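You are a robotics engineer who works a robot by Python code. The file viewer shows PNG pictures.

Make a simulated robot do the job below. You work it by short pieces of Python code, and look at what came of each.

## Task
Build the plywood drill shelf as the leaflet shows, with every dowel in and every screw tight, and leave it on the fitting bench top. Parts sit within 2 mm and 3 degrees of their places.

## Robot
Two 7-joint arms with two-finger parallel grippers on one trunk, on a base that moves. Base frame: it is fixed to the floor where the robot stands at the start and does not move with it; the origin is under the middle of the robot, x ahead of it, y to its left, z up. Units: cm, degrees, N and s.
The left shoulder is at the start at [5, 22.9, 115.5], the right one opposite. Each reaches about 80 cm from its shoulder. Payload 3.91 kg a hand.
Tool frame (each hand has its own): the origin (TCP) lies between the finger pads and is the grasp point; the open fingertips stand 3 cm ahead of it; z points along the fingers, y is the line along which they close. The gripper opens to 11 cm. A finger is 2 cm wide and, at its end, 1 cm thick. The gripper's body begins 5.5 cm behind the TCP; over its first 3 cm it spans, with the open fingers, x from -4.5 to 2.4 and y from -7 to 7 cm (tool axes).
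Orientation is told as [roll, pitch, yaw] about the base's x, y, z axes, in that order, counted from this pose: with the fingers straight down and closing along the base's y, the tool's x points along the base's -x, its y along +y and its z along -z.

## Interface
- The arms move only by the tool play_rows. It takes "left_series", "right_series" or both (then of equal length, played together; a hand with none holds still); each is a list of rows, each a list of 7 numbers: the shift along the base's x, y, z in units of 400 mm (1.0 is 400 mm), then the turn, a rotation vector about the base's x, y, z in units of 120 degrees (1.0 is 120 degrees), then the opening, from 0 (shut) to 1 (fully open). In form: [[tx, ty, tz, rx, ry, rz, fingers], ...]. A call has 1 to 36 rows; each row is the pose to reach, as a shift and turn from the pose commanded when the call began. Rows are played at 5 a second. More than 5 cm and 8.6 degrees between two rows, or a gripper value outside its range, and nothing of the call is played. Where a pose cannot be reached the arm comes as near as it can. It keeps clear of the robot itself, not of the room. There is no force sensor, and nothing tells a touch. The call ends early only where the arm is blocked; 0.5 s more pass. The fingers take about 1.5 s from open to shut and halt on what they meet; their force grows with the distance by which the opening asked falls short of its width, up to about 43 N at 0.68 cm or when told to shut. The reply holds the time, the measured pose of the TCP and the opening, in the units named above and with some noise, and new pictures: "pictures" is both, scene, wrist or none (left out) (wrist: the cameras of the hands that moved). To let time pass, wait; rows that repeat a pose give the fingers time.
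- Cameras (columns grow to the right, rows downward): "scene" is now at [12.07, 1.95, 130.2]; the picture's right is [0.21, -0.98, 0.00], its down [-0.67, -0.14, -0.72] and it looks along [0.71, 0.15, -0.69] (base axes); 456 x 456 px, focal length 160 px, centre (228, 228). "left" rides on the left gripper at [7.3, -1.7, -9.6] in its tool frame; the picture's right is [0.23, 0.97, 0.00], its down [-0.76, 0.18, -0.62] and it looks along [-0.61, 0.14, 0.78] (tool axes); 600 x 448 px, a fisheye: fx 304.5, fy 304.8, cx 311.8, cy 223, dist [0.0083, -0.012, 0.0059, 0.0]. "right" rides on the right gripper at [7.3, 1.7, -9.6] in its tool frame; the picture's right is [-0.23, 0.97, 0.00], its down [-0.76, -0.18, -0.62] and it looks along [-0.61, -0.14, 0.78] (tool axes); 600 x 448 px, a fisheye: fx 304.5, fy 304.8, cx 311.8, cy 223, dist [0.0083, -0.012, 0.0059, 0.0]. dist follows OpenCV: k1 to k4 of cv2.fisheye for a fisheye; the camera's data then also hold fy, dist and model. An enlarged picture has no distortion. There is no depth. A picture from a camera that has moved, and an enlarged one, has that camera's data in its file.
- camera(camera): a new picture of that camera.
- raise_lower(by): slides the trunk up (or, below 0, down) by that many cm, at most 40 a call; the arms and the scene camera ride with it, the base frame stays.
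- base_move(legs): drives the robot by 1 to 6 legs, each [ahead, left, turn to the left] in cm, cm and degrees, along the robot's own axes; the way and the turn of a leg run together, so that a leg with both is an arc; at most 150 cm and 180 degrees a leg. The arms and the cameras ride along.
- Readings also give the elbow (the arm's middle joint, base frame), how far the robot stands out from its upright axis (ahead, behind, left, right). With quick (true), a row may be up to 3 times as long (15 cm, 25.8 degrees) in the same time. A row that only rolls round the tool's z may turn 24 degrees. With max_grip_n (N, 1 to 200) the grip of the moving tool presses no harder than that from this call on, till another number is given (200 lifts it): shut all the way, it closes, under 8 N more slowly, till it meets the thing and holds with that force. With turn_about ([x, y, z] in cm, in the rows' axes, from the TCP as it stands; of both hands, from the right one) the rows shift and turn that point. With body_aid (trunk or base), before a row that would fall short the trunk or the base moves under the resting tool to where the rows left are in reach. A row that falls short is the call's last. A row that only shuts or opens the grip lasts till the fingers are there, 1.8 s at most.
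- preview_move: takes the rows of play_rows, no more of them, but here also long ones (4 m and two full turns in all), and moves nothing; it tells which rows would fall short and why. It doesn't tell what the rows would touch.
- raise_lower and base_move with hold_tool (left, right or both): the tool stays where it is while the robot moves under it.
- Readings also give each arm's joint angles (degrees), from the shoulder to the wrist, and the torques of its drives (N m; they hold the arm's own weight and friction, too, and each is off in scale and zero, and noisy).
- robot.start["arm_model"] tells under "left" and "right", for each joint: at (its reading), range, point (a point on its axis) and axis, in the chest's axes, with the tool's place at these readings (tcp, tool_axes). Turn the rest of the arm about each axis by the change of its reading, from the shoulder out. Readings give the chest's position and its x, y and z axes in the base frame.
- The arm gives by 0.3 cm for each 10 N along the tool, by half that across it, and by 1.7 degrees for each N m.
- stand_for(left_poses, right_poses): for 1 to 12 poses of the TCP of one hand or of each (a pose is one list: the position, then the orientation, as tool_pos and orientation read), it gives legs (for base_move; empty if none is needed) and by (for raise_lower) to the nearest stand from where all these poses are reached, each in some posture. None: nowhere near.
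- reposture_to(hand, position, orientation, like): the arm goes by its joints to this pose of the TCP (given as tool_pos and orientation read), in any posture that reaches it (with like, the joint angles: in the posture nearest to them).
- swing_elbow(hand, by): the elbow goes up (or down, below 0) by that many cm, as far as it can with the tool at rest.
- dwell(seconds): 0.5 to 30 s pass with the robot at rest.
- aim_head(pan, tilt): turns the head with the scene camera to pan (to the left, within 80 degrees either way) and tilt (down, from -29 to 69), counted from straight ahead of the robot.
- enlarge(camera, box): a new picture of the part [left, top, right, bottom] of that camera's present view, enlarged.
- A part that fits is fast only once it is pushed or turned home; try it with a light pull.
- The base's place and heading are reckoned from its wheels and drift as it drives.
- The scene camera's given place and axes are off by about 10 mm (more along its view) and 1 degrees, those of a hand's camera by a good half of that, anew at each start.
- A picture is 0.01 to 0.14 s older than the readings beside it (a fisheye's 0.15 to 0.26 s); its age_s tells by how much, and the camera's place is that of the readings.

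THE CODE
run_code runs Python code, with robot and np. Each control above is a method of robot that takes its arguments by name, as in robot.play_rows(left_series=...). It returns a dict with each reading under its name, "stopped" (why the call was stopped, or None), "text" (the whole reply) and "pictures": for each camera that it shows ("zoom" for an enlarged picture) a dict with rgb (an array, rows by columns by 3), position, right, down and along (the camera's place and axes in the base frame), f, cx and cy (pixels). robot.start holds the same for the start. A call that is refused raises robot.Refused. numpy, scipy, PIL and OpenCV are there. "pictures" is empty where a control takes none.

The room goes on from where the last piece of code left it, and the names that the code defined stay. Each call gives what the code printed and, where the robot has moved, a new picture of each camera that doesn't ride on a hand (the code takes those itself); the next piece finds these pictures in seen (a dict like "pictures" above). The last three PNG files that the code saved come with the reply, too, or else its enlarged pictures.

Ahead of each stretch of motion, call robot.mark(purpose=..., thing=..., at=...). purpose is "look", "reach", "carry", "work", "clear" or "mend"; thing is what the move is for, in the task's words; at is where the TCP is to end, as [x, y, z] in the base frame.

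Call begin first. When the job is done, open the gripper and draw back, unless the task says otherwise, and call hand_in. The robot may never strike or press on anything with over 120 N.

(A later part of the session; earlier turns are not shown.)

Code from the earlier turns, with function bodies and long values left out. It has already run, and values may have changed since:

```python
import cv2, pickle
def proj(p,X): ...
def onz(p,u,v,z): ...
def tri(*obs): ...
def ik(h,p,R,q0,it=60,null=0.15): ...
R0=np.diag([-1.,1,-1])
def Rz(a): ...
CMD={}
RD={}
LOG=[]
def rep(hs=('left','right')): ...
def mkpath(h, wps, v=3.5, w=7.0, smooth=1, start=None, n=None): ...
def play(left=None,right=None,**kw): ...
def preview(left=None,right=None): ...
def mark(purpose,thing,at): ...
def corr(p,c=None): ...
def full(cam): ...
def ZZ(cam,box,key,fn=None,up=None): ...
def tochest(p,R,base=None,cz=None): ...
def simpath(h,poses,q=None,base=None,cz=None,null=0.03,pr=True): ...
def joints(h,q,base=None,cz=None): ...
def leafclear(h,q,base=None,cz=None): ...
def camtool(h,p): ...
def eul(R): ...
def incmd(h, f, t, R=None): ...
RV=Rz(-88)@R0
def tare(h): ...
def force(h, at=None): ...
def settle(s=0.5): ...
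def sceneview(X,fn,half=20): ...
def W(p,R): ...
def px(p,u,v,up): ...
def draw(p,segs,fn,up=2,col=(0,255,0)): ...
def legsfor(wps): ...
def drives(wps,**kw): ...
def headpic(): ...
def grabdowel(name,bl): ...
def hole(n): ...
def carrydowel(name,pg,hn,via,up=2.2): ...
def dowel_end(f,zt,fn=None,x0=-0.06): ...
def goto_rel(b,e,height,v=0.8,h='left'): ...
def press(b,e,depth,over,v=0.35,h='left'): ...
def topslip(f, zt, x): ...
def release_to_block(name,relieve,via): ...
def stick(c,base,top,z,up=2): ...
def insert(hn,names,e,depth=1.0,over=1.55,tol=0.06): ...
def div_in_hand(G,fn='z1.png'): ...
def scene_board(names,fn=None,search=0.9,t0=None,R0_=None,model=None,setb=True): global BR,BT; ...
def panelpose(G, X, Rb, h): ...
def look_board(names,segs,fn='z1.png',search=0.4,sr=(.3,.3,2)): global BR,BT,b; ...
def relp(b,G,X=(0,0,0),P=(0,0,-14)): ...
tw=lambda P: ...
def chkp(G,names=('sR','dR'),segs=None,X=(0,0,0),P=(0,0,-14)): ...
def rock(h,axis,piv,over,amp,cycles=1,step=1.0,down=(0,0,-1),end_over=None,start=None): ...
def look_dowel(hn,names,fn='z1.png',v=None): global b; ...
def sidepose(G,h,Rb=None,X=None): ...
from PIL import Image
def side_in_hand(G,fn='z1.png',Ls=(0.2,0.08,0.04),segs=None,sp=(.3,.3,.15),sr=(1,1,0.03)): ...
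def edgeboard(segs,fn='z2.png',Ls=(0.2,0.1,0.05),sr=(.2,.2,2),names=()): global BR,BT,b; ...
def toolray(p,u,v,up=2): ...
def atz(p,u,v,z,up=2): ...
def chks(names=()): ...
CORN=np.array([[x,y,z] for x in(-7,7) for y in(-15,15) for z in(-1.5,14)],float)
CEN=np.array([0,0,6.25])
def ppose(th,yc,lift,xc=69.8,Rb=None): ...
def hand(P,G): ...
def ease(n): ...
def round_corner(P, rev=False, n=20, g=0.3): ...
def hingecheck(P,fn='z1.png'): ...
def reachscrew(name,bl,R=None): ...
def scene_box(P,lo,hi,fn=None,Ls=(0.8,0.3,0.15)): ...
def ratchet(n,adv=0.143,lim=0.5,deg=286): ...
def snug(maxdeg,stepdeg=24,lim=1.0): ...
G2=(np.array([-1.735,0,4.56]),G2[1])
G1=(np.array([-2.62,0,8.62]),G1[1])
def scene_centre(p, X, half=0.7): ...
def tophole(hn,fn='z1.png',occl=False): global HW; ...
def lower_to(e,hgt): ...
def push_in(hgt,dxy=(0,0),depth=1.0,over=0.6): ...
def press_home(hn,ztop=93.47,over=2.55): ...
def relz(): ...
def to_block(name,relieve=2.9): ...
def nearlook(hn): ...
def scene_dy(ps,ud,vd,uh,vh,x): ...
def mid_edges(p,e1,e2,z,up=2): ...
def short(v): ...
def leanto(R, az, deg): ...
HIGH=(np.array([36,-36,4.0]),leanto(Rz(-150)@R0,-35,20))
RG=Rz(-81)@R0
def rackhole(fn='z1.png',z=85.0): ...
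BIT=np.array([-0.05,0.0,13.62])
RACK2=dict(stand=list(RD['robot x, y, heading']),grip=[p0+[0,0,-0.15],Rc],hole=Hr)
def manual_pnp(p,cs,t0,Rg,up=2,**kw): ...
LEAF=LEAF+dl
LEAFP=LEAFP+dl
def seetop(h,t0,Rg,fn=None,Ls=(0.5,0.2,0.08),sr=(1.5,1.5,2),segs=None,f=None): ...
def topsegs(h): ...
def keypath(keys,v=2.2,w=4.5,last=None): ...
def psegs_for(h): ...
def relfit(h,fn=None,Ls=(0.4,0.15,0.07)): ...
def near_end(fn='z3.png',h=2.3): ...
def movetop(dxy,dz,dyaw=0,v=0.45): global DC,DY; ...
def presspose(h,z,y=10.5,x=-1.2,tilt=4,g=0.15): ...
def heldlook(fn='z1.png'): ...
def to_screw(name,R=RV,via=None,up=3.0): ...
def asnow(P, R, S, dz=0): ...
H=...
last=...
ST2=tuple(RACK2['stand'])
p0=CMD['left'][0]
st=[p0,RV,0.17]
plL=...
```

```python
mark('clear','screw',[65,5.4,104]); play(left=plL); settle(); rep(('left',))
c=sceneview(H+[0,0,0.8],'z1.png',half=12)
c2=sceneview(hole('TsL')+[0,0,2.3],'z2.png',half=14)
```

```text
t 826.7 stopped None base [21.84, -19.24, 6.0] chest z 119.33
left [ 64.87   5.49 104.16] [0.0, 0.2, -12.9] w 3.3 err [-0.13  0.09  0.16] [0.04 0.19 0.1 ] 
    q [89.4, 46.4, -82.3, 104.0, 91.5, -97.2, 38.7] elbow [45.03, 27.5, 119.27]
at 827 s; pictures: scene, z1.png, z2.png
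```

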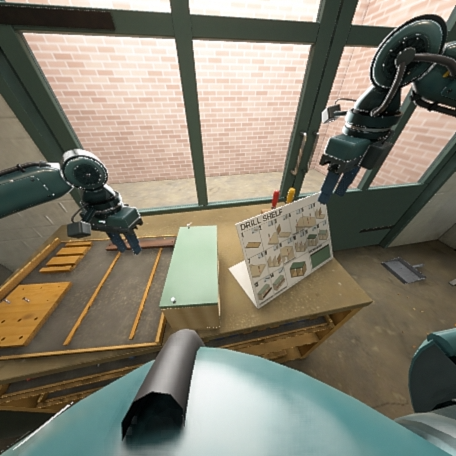

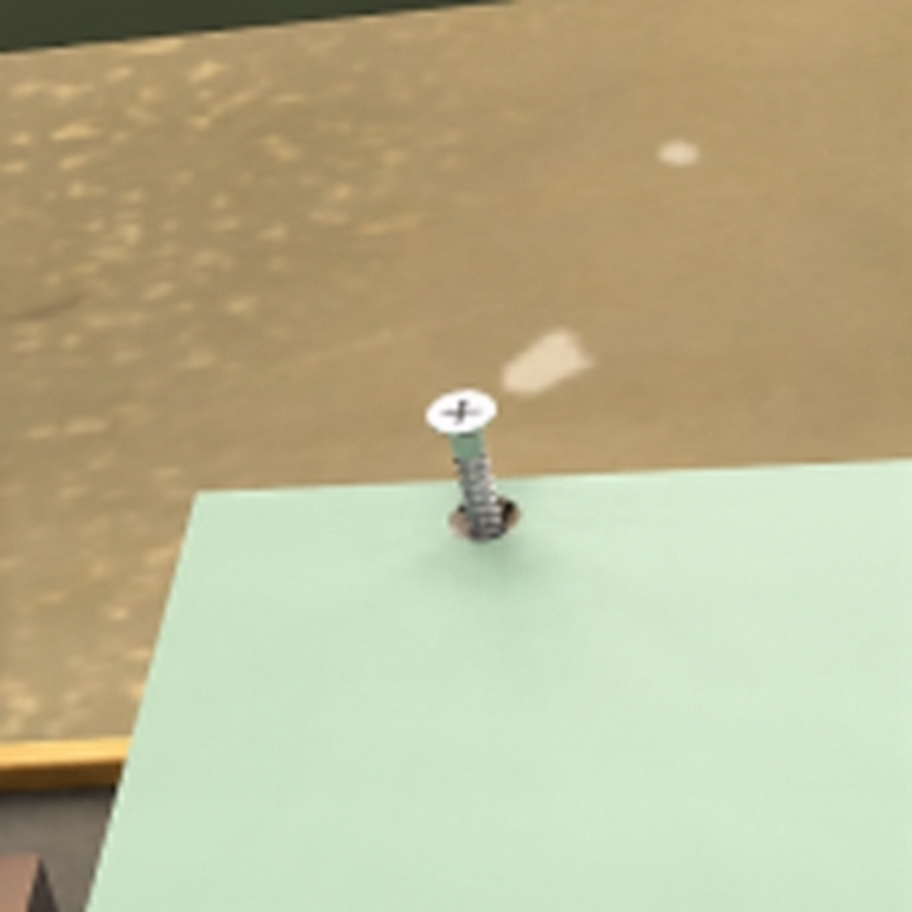

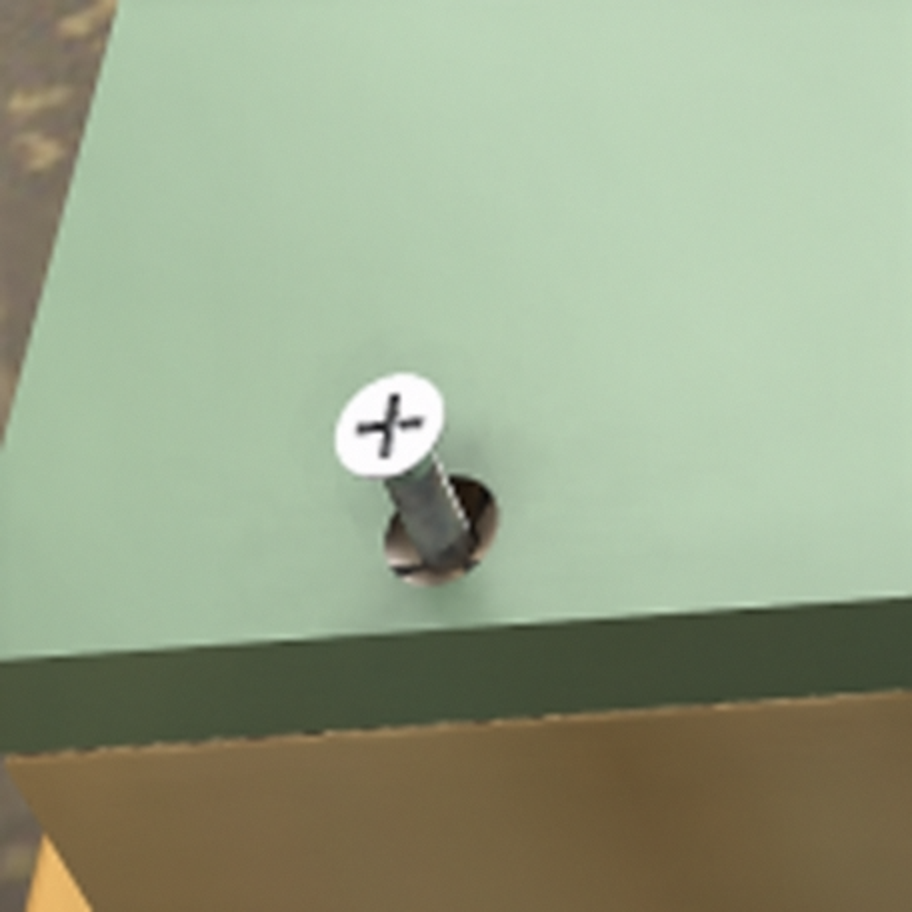

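```python
print('far',stick(c,(485,519),(461,411),95.0),onz(*px(c,485,519,2),95.0).round(2),'near',stick(c2,(442,531),(389,425),95.0),onz(*px(c2,442,531,2),95.0).round(2))
c3=sceneview(np.array([107,-48,95.]),'z1.png',half=20)
draw(c3,[(np.array([107.17,-45.53,85]),np.array([107.17,-45.53,97.5])),(np.array([108.5,-53.4,85]),np.array([108.5,-53.4,97.5]))],'z1.png')
```

```text
far [-0.    0.02  1.64] [81.76 -6.72 95.  ] near [-0.02  0.02  1.67] [53.26 -7.35 95.  ]
at 827 s; pictures: z1.png
```

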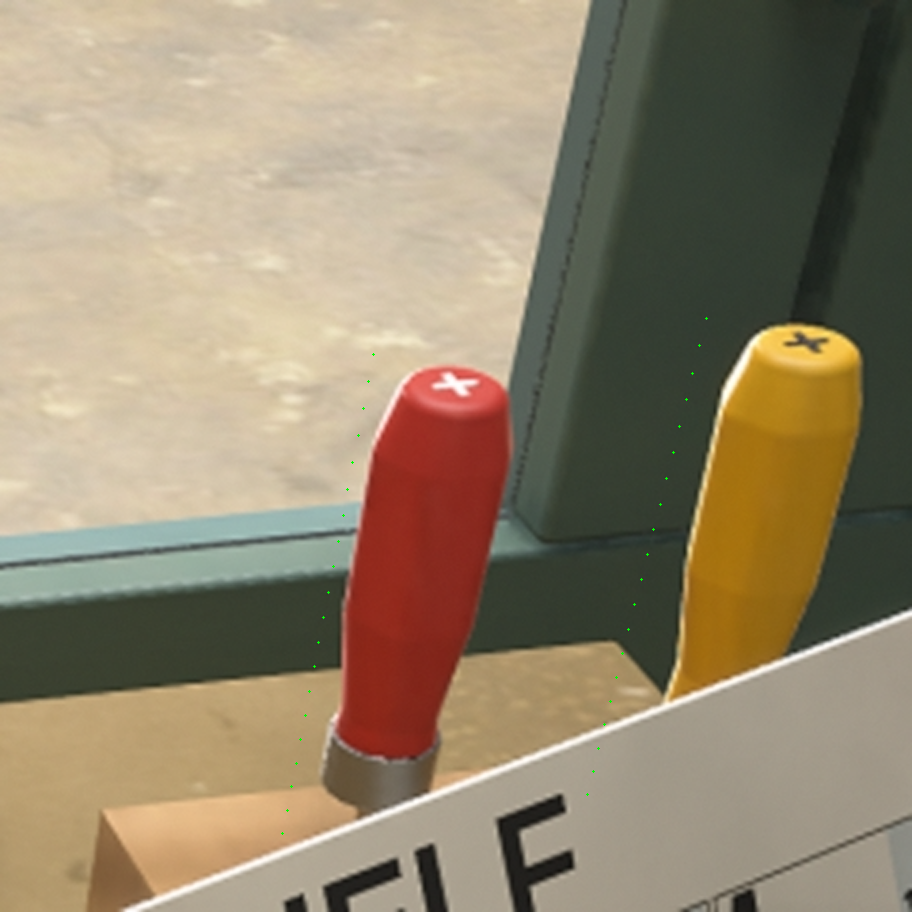

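```python
Xr=onz(*px(c3,455,384,2),97.5); Xy=onz(*px(c3,806,342,2),97.5); print(Xr.round(2),Xy.round(2))
```

```text
[105.62 -46.91  97.5 ] [107.2  -55.19  97.5 ]
at 827 s; pictures: none, as the robot has not moved
```

```python
mark('reach','screwdriver',[106.8,-45.6,92.2]); r=drives([(25.7,-46.9,63.6)]); settle(); print(r['stopped']); rep()
p0=CMD['right'][0]
pl=mkpath('right',[(np.array([91,-38.5,115.5]),leanto(RG,0,12),0.45),(np.array([103.5,-44.5,107.]),leanto(RG,0,3),0.48),(np.array([106.6,-45.6,103.5]),RG,0.48,2.5)],v=4.5,smooth=1)
print(len(pl),preview(right=pl)); o=simpath('right',pl[::2]+[pl[-1]]); print([round(leafclear('right',x[0]),1) for x in o])
f=full('right'); Image.fromarray(f['rgb']).save('z1.png'); print(proj(corr(f),np.array([106.8,-45.6,97.5])))
```

```text
None
t 830.2 stopped None base [26.21, -47.0, 64.4] chest z 119.22
left [ 27.38   2.89 104.27] [0.1, 0.1, 45.4] w 3.3 err [0.   0.   0.01] [0. 0. 0.] 
    q [89.4, 46.4, -82.3, 104.0, 91.5, -97.2, 38.7] elbow [-1.9, -2.62, 119.13]
right [ 69.82 -23.02 118.53] [6.0, 5.3, -95.2] w 4.54 err [ 0.   -0.01  0.  ] [0. 0. 0.] 
    q [124.8, 62.3, -97.4, 111.0, -74.2, 104.3, 28.9] elbow [78.48, -51.25, 128.35]
13 every row is in reach
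right [ 71.5 -24.3 118.3] [120.  64. -92. 111. -77. 107.  26.] e 0.00 0.0 elbow [ 79. -52. 127.]
right [ 78.4 -29.3 117.3] [115.  75. -86. 109. -84. 113.   8.] e 0.00 0.0 elbow [ 79. -57. 123.]
right [ 85.3 -34.3 116.3] [107.  84. -79. 105. -92. 115. -12.] e 0.00 0.0 elbow [ 79. -61. 121.]
right [ 92.1 -39.  114.7] [ 98.  89. -71.  96. -99. 112. -32.] e 0.00 0.0 elbow [ 78. -64. 120.]
right [ 98.6 -42.2 110.3] [ 88.  90. -69.  79. -99. 104. -47.] e 0.00 0.0 elbow [ 78. -64. 120.]
right [104.3 -44.8 106.1] [  84.   84.  -70.   58. -100.  100.  -62.] e 0.00 0.0 elbow [ 79. -61. 119.]
right [106.6 -45.6 103.5] [ 84.  79. -73.  44. -99.  97. -70.] e 0.00 0.0 elbow [ 80. -58. 119.]
right [106.6 -45.6 103.5] [ 85.  79. -74.  44. -99.  97. -70.] e 0.00 0.0 elbow [ 80. -58. 119.]
[np.float64(23.2), np.float64(20.8), np.float64(20.0), np.float64(20.2), np.float64(18.9), np.float64(16.7), np.float64(15.6), np.float64(15.6)]
[[563.04  195.088]]
at 830 s; pictures: scene, z1.png
```

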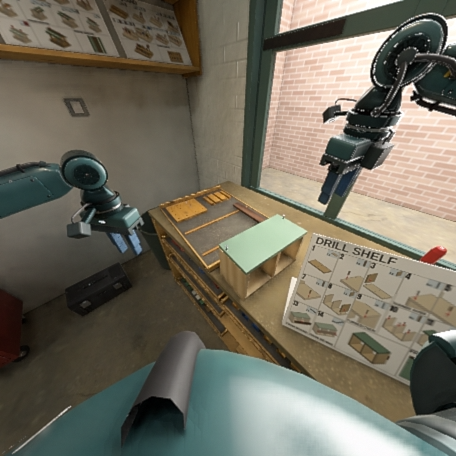

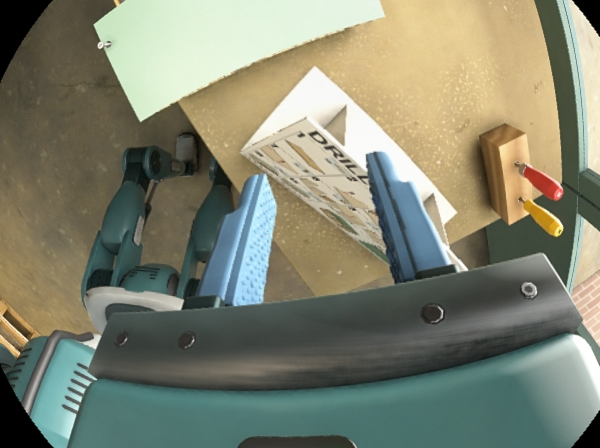

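```python
a=ZZ('right',[513,145,593,225],'r1','z1.png',1.5); c=ZZ('scene',[415,232,455,272],'s1','z2.png',2); c4=ZZ('scene',[215,205,315,305],'s2','z3.png',2)
```

```text
at 830 s; pictures: z1.png, z2.png, z3.png
```

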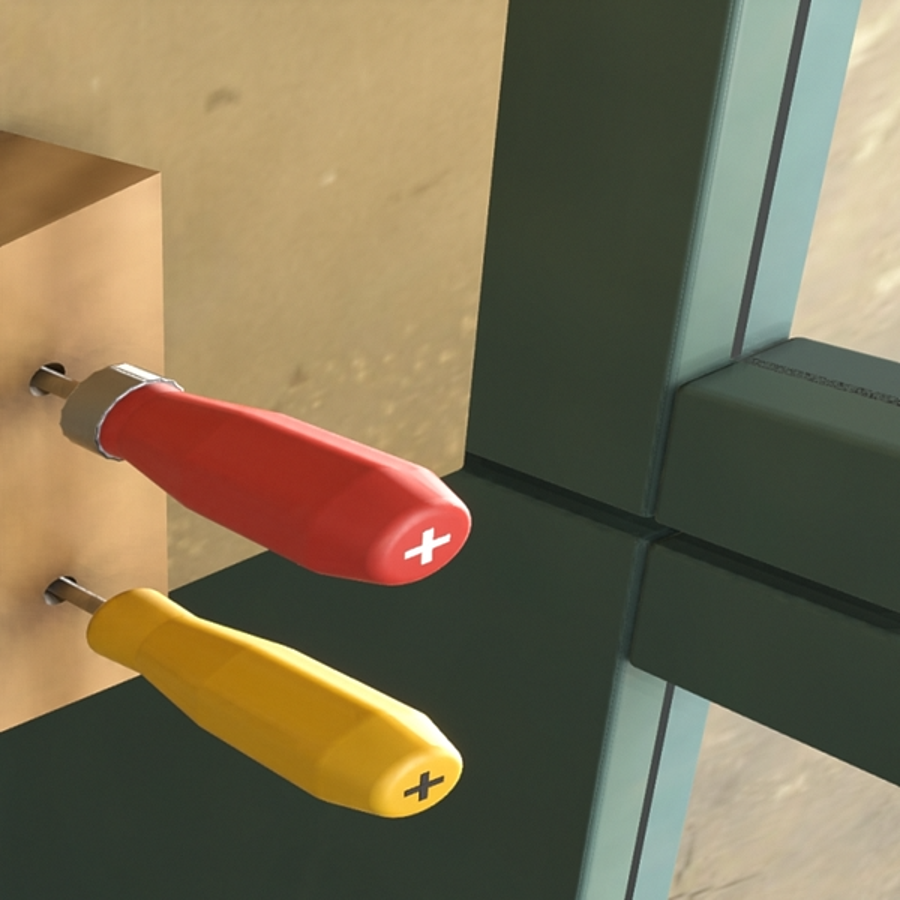

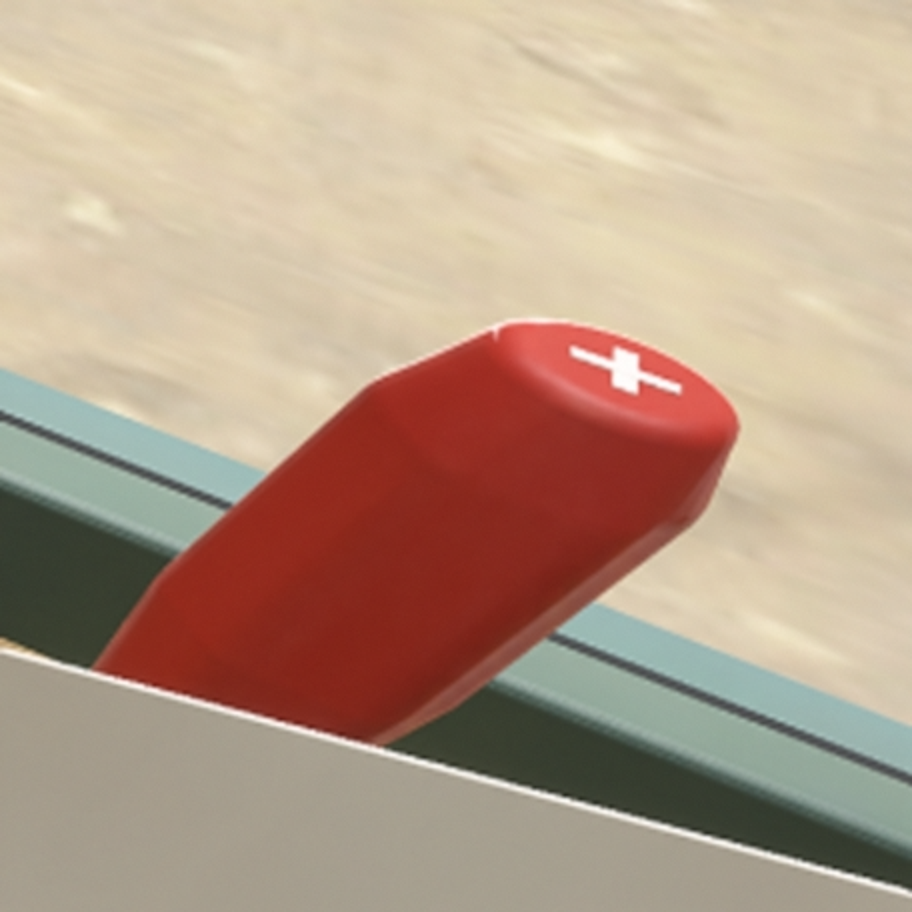

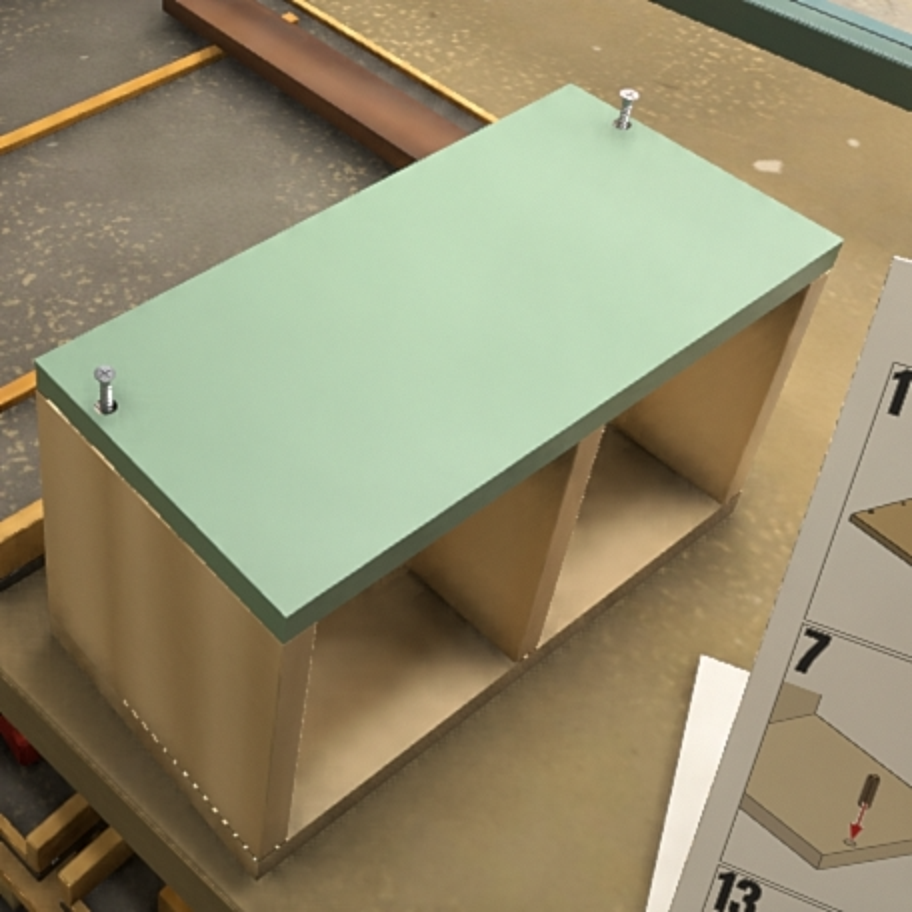

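```python
fs=full('scene'); ims=[]
for (u,v) in [(298,640),(590,430),(820,275),(270,855),(528,655),(730,500)]:
    X=onz(*px(c4,u,v,2),90); uu,vv=proj(corr(fs),X)[0]; q=ZZ('scene',[uu-6,vv-6,uu+6,vv+6],'tmp'); ims.append(cv2.resize(q['rgb'],(400,400),interpolation=cv2.INTER_CUBIC))
Image.fromarray(np.vstack([np.hstack(ims[:3]),np.hstack(ims[3:])])).save('z1.png')
Xr,e=tri(px(a,427,546,1.5),px(c,626,370,2)); print(Xr.round(2),e,onz(*px(a,427,546,1.5),97.5).round(2),onz(*px(c,626,370,2),97.5).round(2),onz(*px(a,49,379,1.5),85).round(2))
for A,B in [((405,555),(450,537)),((431,529),(424,563))]:
    d=onz(*px(a,*B,1.5),97.5)-onz(*px(a,*A,1.5),97.5); print(np.degrees(np.arctan2(d[1],d[0])).round(1))
for A,B in [((571,350),(681,389)),((627,349),(624,392))]:
    d=onz(*px(c,*B,2),97.5)-onz(*px(c,*A,2),97.5); print(np.degrees(np.arctan2(d[1],d[0])).round(1))
```

```text
[105.76 -45.19  97.42] [0.009, 0.009] [105.68 -45.13  97.5 ] [105.59 -45.16  97.5 ] [105.9  -45.22  85.  ]
7.9
-86.5
-78.8
-171.5
at 830 s; pictures: z1.png
```

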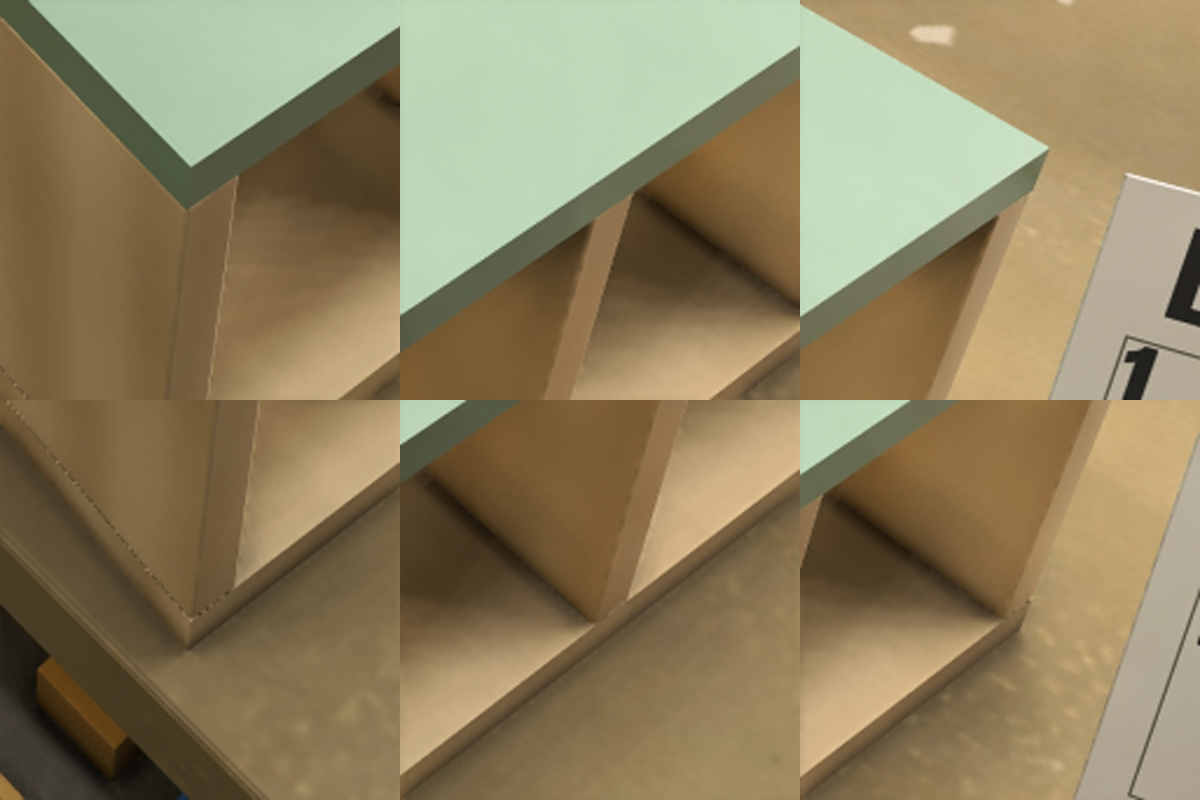

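```python
pl=mkpath('right',[(np.array([90,-38,115.5]),leanto(RG,0,12),0.45),(np.array([102.6,-44.2,107.]),leanto(RG,0,3),0.48),(np.array([105.75,-45.2,102.8]),RG,0.48,2.5)],v=4.5,smooth=1)
mark('reach','screwdriver',[105.8,-45.2,92.25]); play(right=pl); settle(); rep(('right',))
f=full('right'); u,v=proj(corr(f),Xr)[0]; a=ZZ('right',[u-60,v-70,u+60,v+50],'r1','z1.png',1.5)
```

```text
t 833.8 stopped None base [26.22, -47.0, 64.4] chest z 119.53
right [105.84 -45.26 102.89] [0.3, 0.0, -80.9] w 5.25 err [ 0.09 -0.06  0.09] [ 0.05 -0.3   0.1 ] 
    q [106.2, 80.9, -106.1, 47.6, -88.1, 91.2, -68.2] elbow [79.13, -59.07, 120.87]
at 834 s; pictures: scene, z1.png
```

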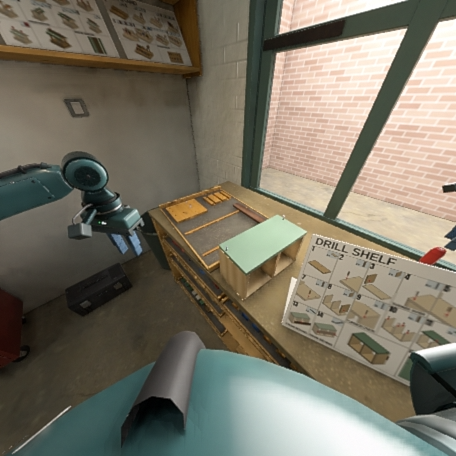

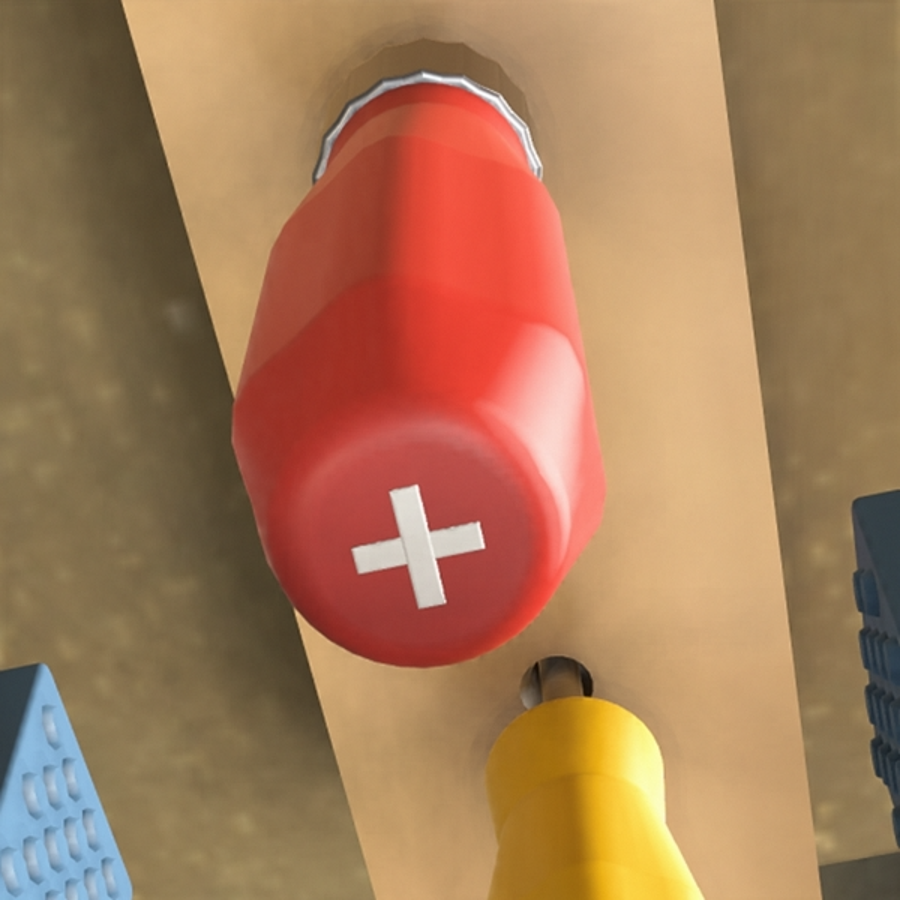

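```python
T,Rt=camtool('right',f)
Xt,e=tri(px(a,418,547,1.5),px(c,626,370,2)); print(Xt.round(2),e)
for z in (97.4,97.5): X=onz(*px(a,418,547,1.5),z); print(X.round(2),(Rt.T@(X-T)).round(2))
for z in (87.3,87.8,88.3): X=onz(*px(a,428.5,180,1.5),z); print(X.round(2),(Rt.T@(X-T)).round(2), np.linalg.norm(onz(*px(a,314,180,1.5),z)-onz(*px(a,543,180,1.5),z)).round(2))
d=Rt.T@(onz(*px(a,483,535,1.5),97.5)-onz(*px(a,353,561,1.5),97.5)); print(np.degrees(np.arctan2(d[1],d[0])).round(1))
print(BIT,T,RD['right_tool_pos'])
```

```text
[105.52 -45.12  97.51] [0.038, 0.038]
[105.52 -45.13  97.4 ] [ 0.09 -0.34  5.4 ]
[105.52 -45.09  97.5 ] [ 0.14 -0.33  5.3 ]
[105.65 -45.42  87.3 ] [-0.24 -0.34 15.5 ] 2.66
[105.66 -45.27  87.8 ] [-0.09 -0.31 15.  ] 2.61
[105.66 -45.12  88.3 ] [ 0.06 -0.28 14.5 ] 2.56
90.5
[-0.05  0.   13.62] [105.831 -45.196 102.804] [105.84, -45.26, 102.89]
at 834 s; pictures: none, as the robot has not moved
```

```python
pg=incmd('right',f,np.array([105.56,-45.17,92.2])); pg[2]=92.22; print(pg)
tare('right'); play(right=mkpath('right',[(pg+[0,0,7],RG,0.44,2.0),(pg+[0,0,1.2],RG,0.38,2.0),(pg,RG,0.36,0.6)])); settle(); rep(('right',)); print(force('right').round(1))
f=full('right'); Image.fromarray(f['rgb']).save('z1.png')
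```

```text
[105.396 -45.218  92.22 ]
t 836.5 stopped None base [26.22, -47.0, 64.4] chest z 119.53
right [105.43 -45.22  92.2 ] [-0.1, 0.3, -80.8] w 3.96 err [ 0.03 -0.   -0.02] [0.28 0.15 0.2 ] 
    q [88.0, 78.9, -109.4, 45.6, -74.6, 74.6, -70.0] elbow [79.04, -57.74, 118.65]
[ 0.4 -3.8  2.9]
at 837 s; pictures: scene, z1.png
```

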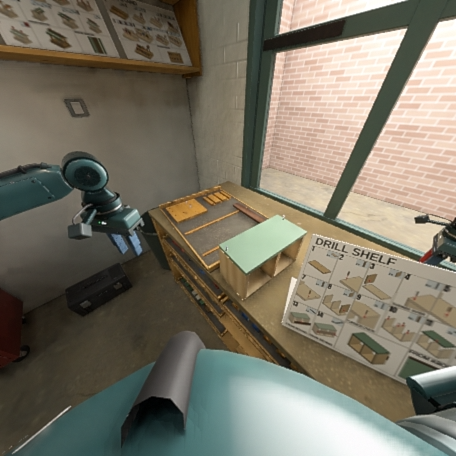

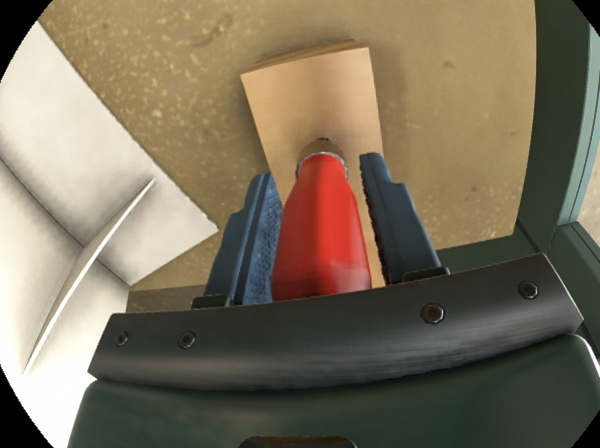

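```python
a=ZZ('right',[272,110,372,210],'r1','z1.png',1.5); T,Rt=camtool('right',f)
th=np.linspace(0,2*np.pi,25)
segs=[]
for zt,r in ((4.4,1.28),(5.9,1.28),(7.2,0.45)):
    P=[T+Rt@[r*np.cos(t),r*np.sin(t),zt] for t in th]; segs+=[(P[i],P[i]) for i in range(24)]
draw(a,segs,'z1.png',up=1.5)
```

```text
at 837 s; pictures: z1.png
```

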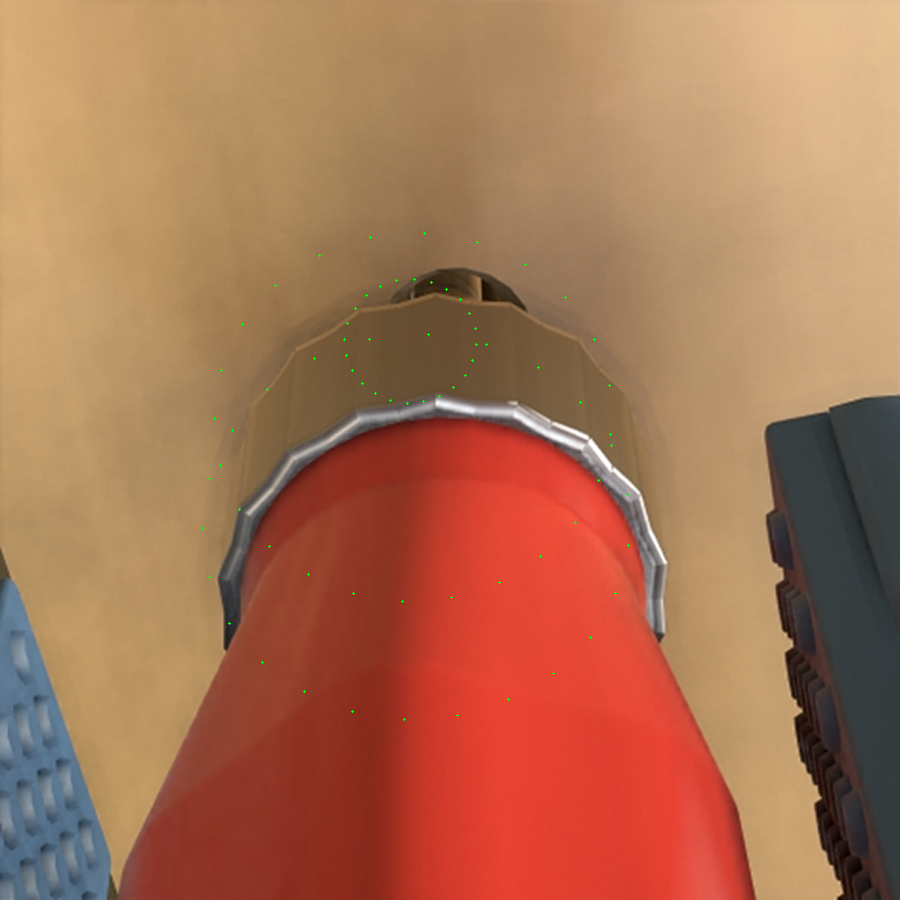

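```python
pg=pg+[0.15,0.02,0]
play(right=[[pg,RG,0.25],[pg,RG,0.12],[pg,RG,0],[pg,RG,0]]); settle(); rep(('right',)); tare('right')
f=full('right'); T,Rt=camtool('right',f)
RACK3=dict(stand=list(RD['robot x, y, heading']),grip=[pg.copy(),RG],meas=np.array(RD['right_tool_pos']),cz=RD['chest position'][2])
mark('carry','screwdriver',[53.3,-7.4,111.5])
play(right=mkpath('right',[(pg+[0,0,2],RG,0,1.0),(pg+[0,0,9.5],RG,0,2.0)])); settle(); rep(('right',)); print(force('right').round(1))
f=full('right'); Image.fromarray(f['rgb']).save('z1.png'); a=ZZ('right',[266,70,366,170],'r1','z2.png',1.5)
```

```text
t 838.1 stopped None base [26.22, -47.0, 64.4] chest z 119.53
right [105.65 -45.32  92.22] [-0.1, 0.3, -80.8] w 2.66 err [ 0.1  -0.12  0.  ] [0.28 0.15 0.2 ] 
    q [87.8, 78.5, -109.4, 44.8, -74.4, 74.6, -70.4] elbow [79.02, -57.68, 118.57]
t 840.5 stopped None base [26.22, -47.0, 64.4] chest z 119.53
right [105.55 -45.28 101.64] [0.0, 0.0, -80.9] w 2.66 err [ 0.   -0.08 -0.08] [0.  0.  0.1] 
    q [101.5, 81.3, -102.4, 48.2, -87.9, 90.3, -68.0] elbow [78.84, -58.98, 120.41]
[-0.2  2.7  0.5]
at 840 s; pictures: scene, z1.png, z2.png
```

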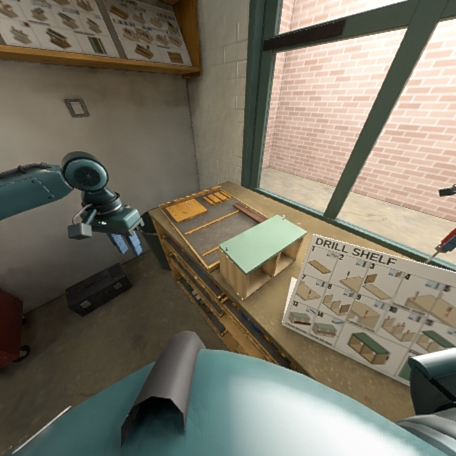

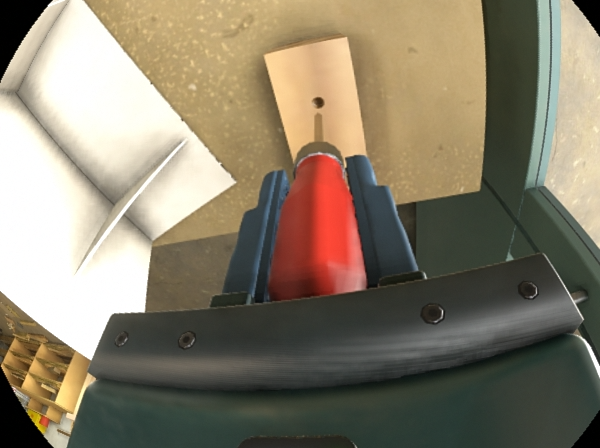

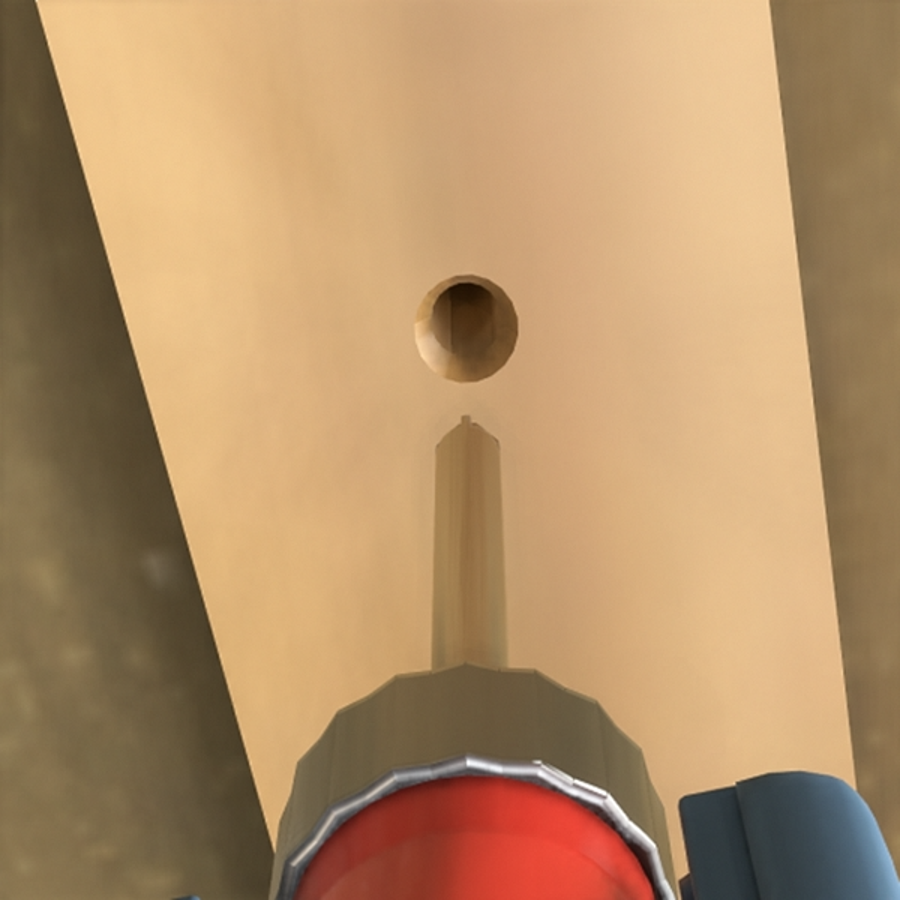

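```python
RACK3['above']={k:v for k,v in f.items() if k!='rgb'}; RACK3['hole']=onz(*px(a,466,328,1.5),85.0); print(RACK3['hole'])
p0=CMD['right'][0]; Ph,Rh=W(*HIGH); print(Ph,eul(Rh),np.round(LEAF,1))
pl=mkpath('right',[(p0+[-1.5,0.5,5],leanto(RG,0,2),0,3),(np.array([90,-38,117.5]),leanto(RG,0,14),0),(Ph,Rh,0)],v=4.3,smooth=1)
print(len(pl),preview(right=pl)); o=simpath('right',pl,pr=False)
for P,x in zip(pl,o): tip=P[0]+P[1]@BIT; print(tip.round(1),'tip-leaf %.1f'%np.linalg.norm(LEAFP-tip,axis=1).min(),x[0].round(0))
S2=(21.3,-11,8.0); lg,tr=legsfor([S2]); print(np.round(lg,1)); print(np.round(tr[1::3],1).tolist())
```

```text
[105.806 -45.266  85.   ]
[ 74.241 -30.089 123.53 ] [161.744  -8.311  95.738] [[ 58.3 -30.6  78.1]
 [ 71.3 -23.6 104.4]
 [ 90.8 -60.7 104.4]
 [ 77.7 -67.8  78.1]]
12 every row is in reach
[105.3 -45.1  89.5] tip-leaf 24.8 [ 95.  83. -90.  53. -93.  94. -65.]
[104.7 -44.8  92.2] tip-leaf 23.2 [ 92.  84. -81.  57. -97.  98. -62.]
[102.9 -43.8  94.7] tip-leaf 21.0 [ 89.  87. -74.  67. -99. 102. -56.]
[100.5 -42.3  97.1] tip-leaf 18.6 [ 86.  89. -67.  78. -99. 105. -48.]
[ 98.1 -40.9  99.5] tip-leaf 16.4 [ 83.  90. -61.  87. -99. 108. -41.]
[ 95.6 -39.4 101.9] tip-leaf 14.4 [  83.   89.  -56.   94. -100.  112.  -34.]
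[ 93.  -37.8 104.2] tip-leaf 12.6 [ 87.  87. -56. 100. -99. 115. -27.]
[ 89.8 -35.7 105.7] tip-leaf 10.9 [ 98.  86. -65. 105. -96. 115. -19.]
[ 86.5 -33.4 107.1] tip-leaf 9.3 [112.  83. -76. 110. -91. 115. -10.]
[ 83.2 -31.2 108.5] tip-leaf 8.2 [122.  80. -84. 114. -87. 115.  -1.]
[ 79.9 -29.  110. ] tip-leaf 7.6 [127.  75. -87. 117. -83. 115.   8.]
[ 78.3 -27.9 110.7] tip-leaf 7.6 [128.  73. -87. 118. -82. 115.  13.]
[[ 18.   33.3 -56.4]]
[[24.2, -43.8, 58.8], [21.7, -38.7, 50.3], [19.9, -33.3, 41.8], [19.0, -27.7, 33.4], [19.0, -22.1, 24.9], [19.7, -16.4, 16.5], [21.3, -11.0, 8.0]]
at 840 s; pictures: scene
```

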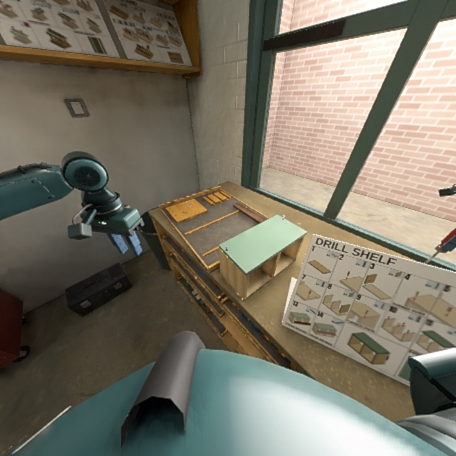

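```python
play(right=pl); r=drives([S2]); settle(); print(r['stopped']); rep()
f=full('scene'); Image.fromarray(cv2.resize(f['rgb'],None,fx=2,fy=2,interpolation=cv2.INTER_CUBIC)).save('z1.png')
c=sceneview(np.array([81.7,-6.7,95.8]),'z2.png',half=12); c2=sceneview(np.array([53.3,-7.4,95.8]),'z3.png',half=16)
```

```text
stopped in leg 1: the robot was blocked (the scanner: something stands in the base's way); the commanded pose is now the measured one
t 851.5 stopped None base [20.29, -12.81, 10.5] chest z 119.46
left [ 61.45  15.11 104.14] [0.0, 0.1, -8.5] w 3.3 err [0. 0. 0.] [0. 0. 0.] 
    q [89.3, 46.4, -82.4, 104.0, 91.4, -97.2, 38.7] elbow [39.76, 35.69, 119.41]
right [ 62.05 -42.35 123.56] [18.4, 8.2, -138.3] w 2.66 err [0. 0. 0.] [-0.15 -0.13 -0.13] 
    q [143.1, 73.7, -103.8, 117.8, -79.5, 112.0, 11.0] elbow [41.23, -61.92, 127.55]
at 852 s; pictures: scene, z1.png, z2.png, z3.png
```

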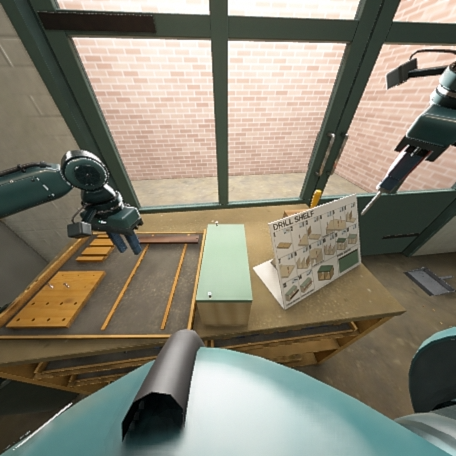

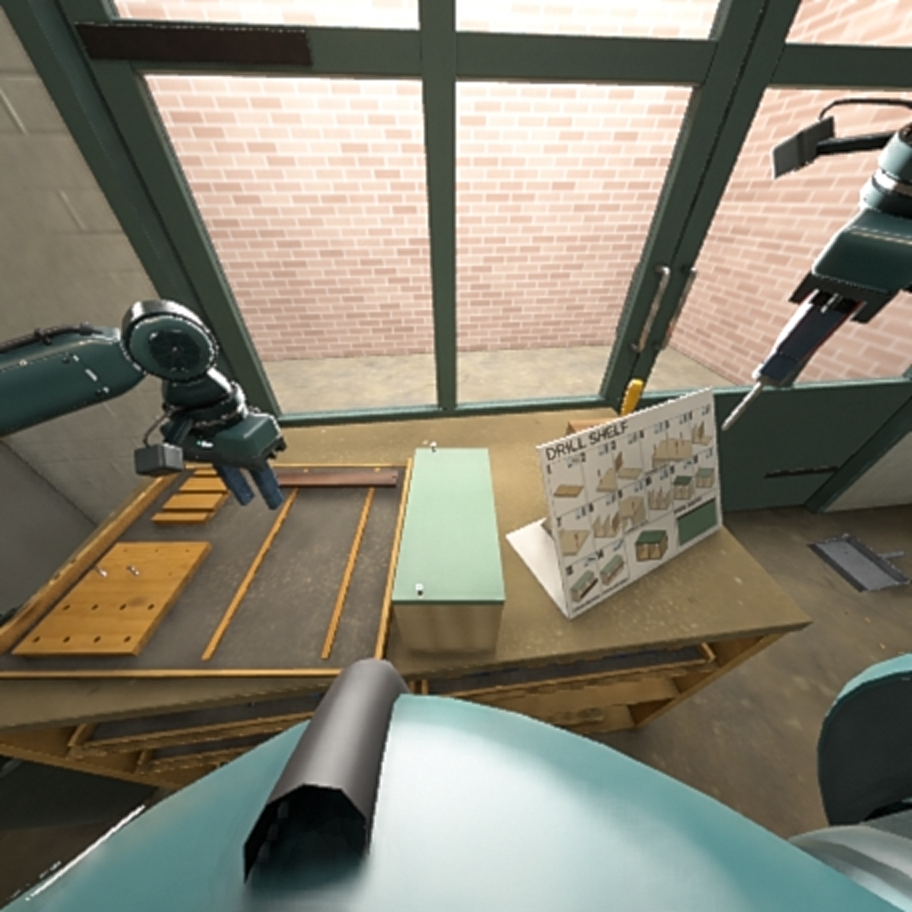

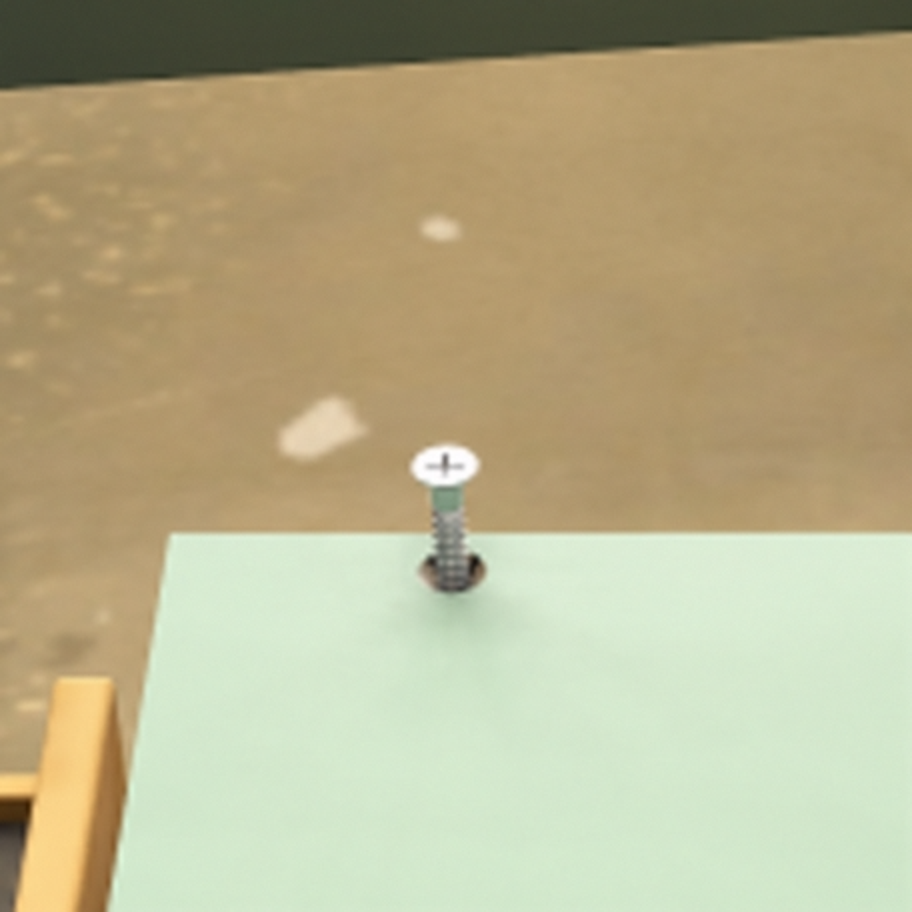

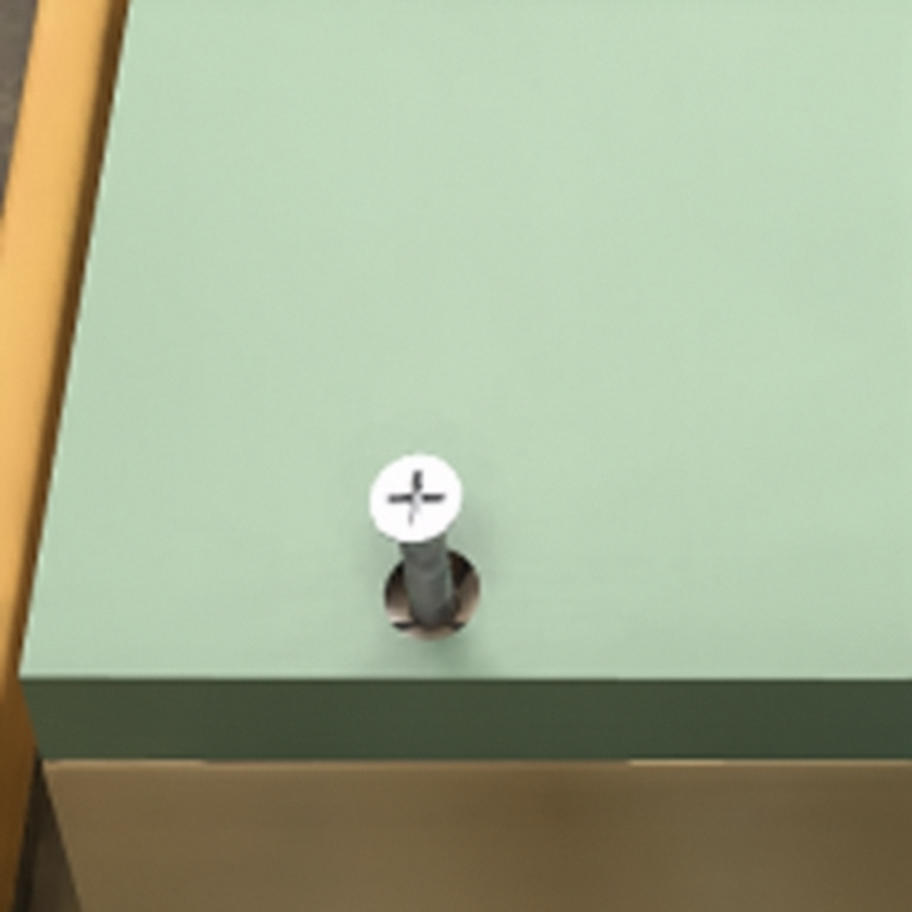

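```python
SF=onz(*px(c,452.5,573,2),95.0); SN=onz(*px(c2,432.5,594,2),95.0); d=SF-SN; yaw=np.degrees(np.arctan2(d[1],d[0])); print(SF.round(2),SN.round(2),np.linalg.norm(d).round(2),yaw.round(2))
BR=Rz(90+yaw); BT=(SF+SN)/2-BR@[3.5,0,15.53]; print(BT)
Re=Rz(yaw-91.5)@R0
for S in (SF,SN):
    for dz in (2.7,0):
        P=S+[0,0,13.65+dz]; q,e,a_=ik('right',*tochest(P,Re,None,None),np.array([125,50,-100,50,-80,95,-48.]),null=0.03); J=joints('right',q); print(P.round(1),q.round(0),'e %.2f'%e,'sh-wr %.1f'%np.linalg.norm(J[0]-J[2]),'elbow',J[1].round(0),'leaf %.0f'%leafclear('right',q))
for i in range(312,352,3):
    l=LOG[i]; print(i,l['time'],'R',l['right_tool_pos'],l['right_orientation'],np.round(l['right_joint angles']),np.round(l['right_elbow']))
```

```text
[80.94 -6.32 95.  ] [52.46 -7.09 95.  ] 28.5 1.54
[ 66.795 -10.203  79.47 ]
[ 80.9  -6.3 111.4] [103.  -2. -98.  32. -76.  97. -45.] e 0.00 sh-wr 59.7 elbow [ 58. -26. 126.] leaf 24
[ 80.9  -6.3 108.6] [101.  -1. -99.  36. -77.  94. -44.] e 0.00 sh-wr 59.3 elbow [ 59. -27. 125.] leaf 22
[ 52.5  -7.1 111.4] [117.  17. -95. 112. -65.  84.  13.] e 0.00 sh-wr 37.4 elbow [ 57. -37. 133.] leaf 30
[ 52.5  -7.1 108.6] [114.  17. -97. 114. -69.  81.  14.] e 0.00 sh-wr 36.7 elbow [ 58. -36. 131.] leaf 29
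312 515.9 R [82.97, -14.3, 109.8] [-0.1, 0.2, -90.9] [ 103.    5. -101.   42.  -74.   93.  -48.] [ 59. -32. 127.]
315 518.4 R [83.04, -14.34, 108.45] [0.0, 0.2, -90.9] [ 102.    5. -102.   43.  -74.   92.  -48.] [ 59. -32. 126.]
318 526.6 R [82.99, -14.15, 108.25] [0.0, 0.0, 81.3] [ 106.    3. -113.   42.  -63.   88.  138.] [ 59. -32. 127.]
321 542.2 R [82.94, -14.16, 107.86] [-0.1, 0.1, 81.2] [ 105.    3. -113.   43.  -64.   87.  138.] [ 59. -32. 127.]
324 558.1 R [83.09, -14.14, 107.41] [0.2, 0.2, 81.5] [ 104.    3. -112.   42.  -64.   88.  138.] [ 59. -32. 127.]
327 573.7 R [82.94, -14.13, 107.01] [0.2, 0.4, 81.8] [ 104.    3. -112.   42.  -65.   87.  137.] [ 59. -31. 127.]
330 580.2 R [82.94, -14.21, 106.83] [0.0, 0.4, 104.6] [ 104.    3. -111.   42.  -66.   88.  115.] [ 59. -32. 127.]
333 583.9 R [82.92, -14.13, 106.88] [0.0, 0.6, -99.2] [ 101.    5. -103.   43.  -74.   90.  -40.] [ 59. -32. 125.]
336 586.2 R [82.84, -14.1, 106.85] [-0.1, 0.5, -159.1] [ 102.    5. -105.   44.  -72.   88.   21.] [ 59. -33. 126.]
339 588.6 R [82.95, -14.07, 106.71] [0.1, 0.4, 140.9] [ 103.    4. -108.   43.  -69.   88.   80.] [ 59. -32. 126.]
342 590.8 R [83.01, -14.15, 106.8] [0.2, 0.0, 81.0] [ 104.    4. -111.   43.  -66.   87.  139.] [ 59. -32. 126.]
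345 594.3 R [82.84, -14.13, 106.78] [0.0, 0.2, -133.1] [ 102.    5. -104.   44.  -72.   89.   -6.] [ 59. -33. 125.]
348 596.6 R [82.85, -14.1, 106.76] [0.0, 0.4, -174.9] [ 102.    4. -106.   44.  -71.   88.   36.] [ 59. -32. 126.]
351 601.5 R [58.53, -46.08, 113.64] [10.3, 6.1, -160.4] [ 127.   83. -103.  126.  -84.  106.   27.] [ 36. -64. 123.]
at 852 s; pictures: none, as the robot has not moved
```

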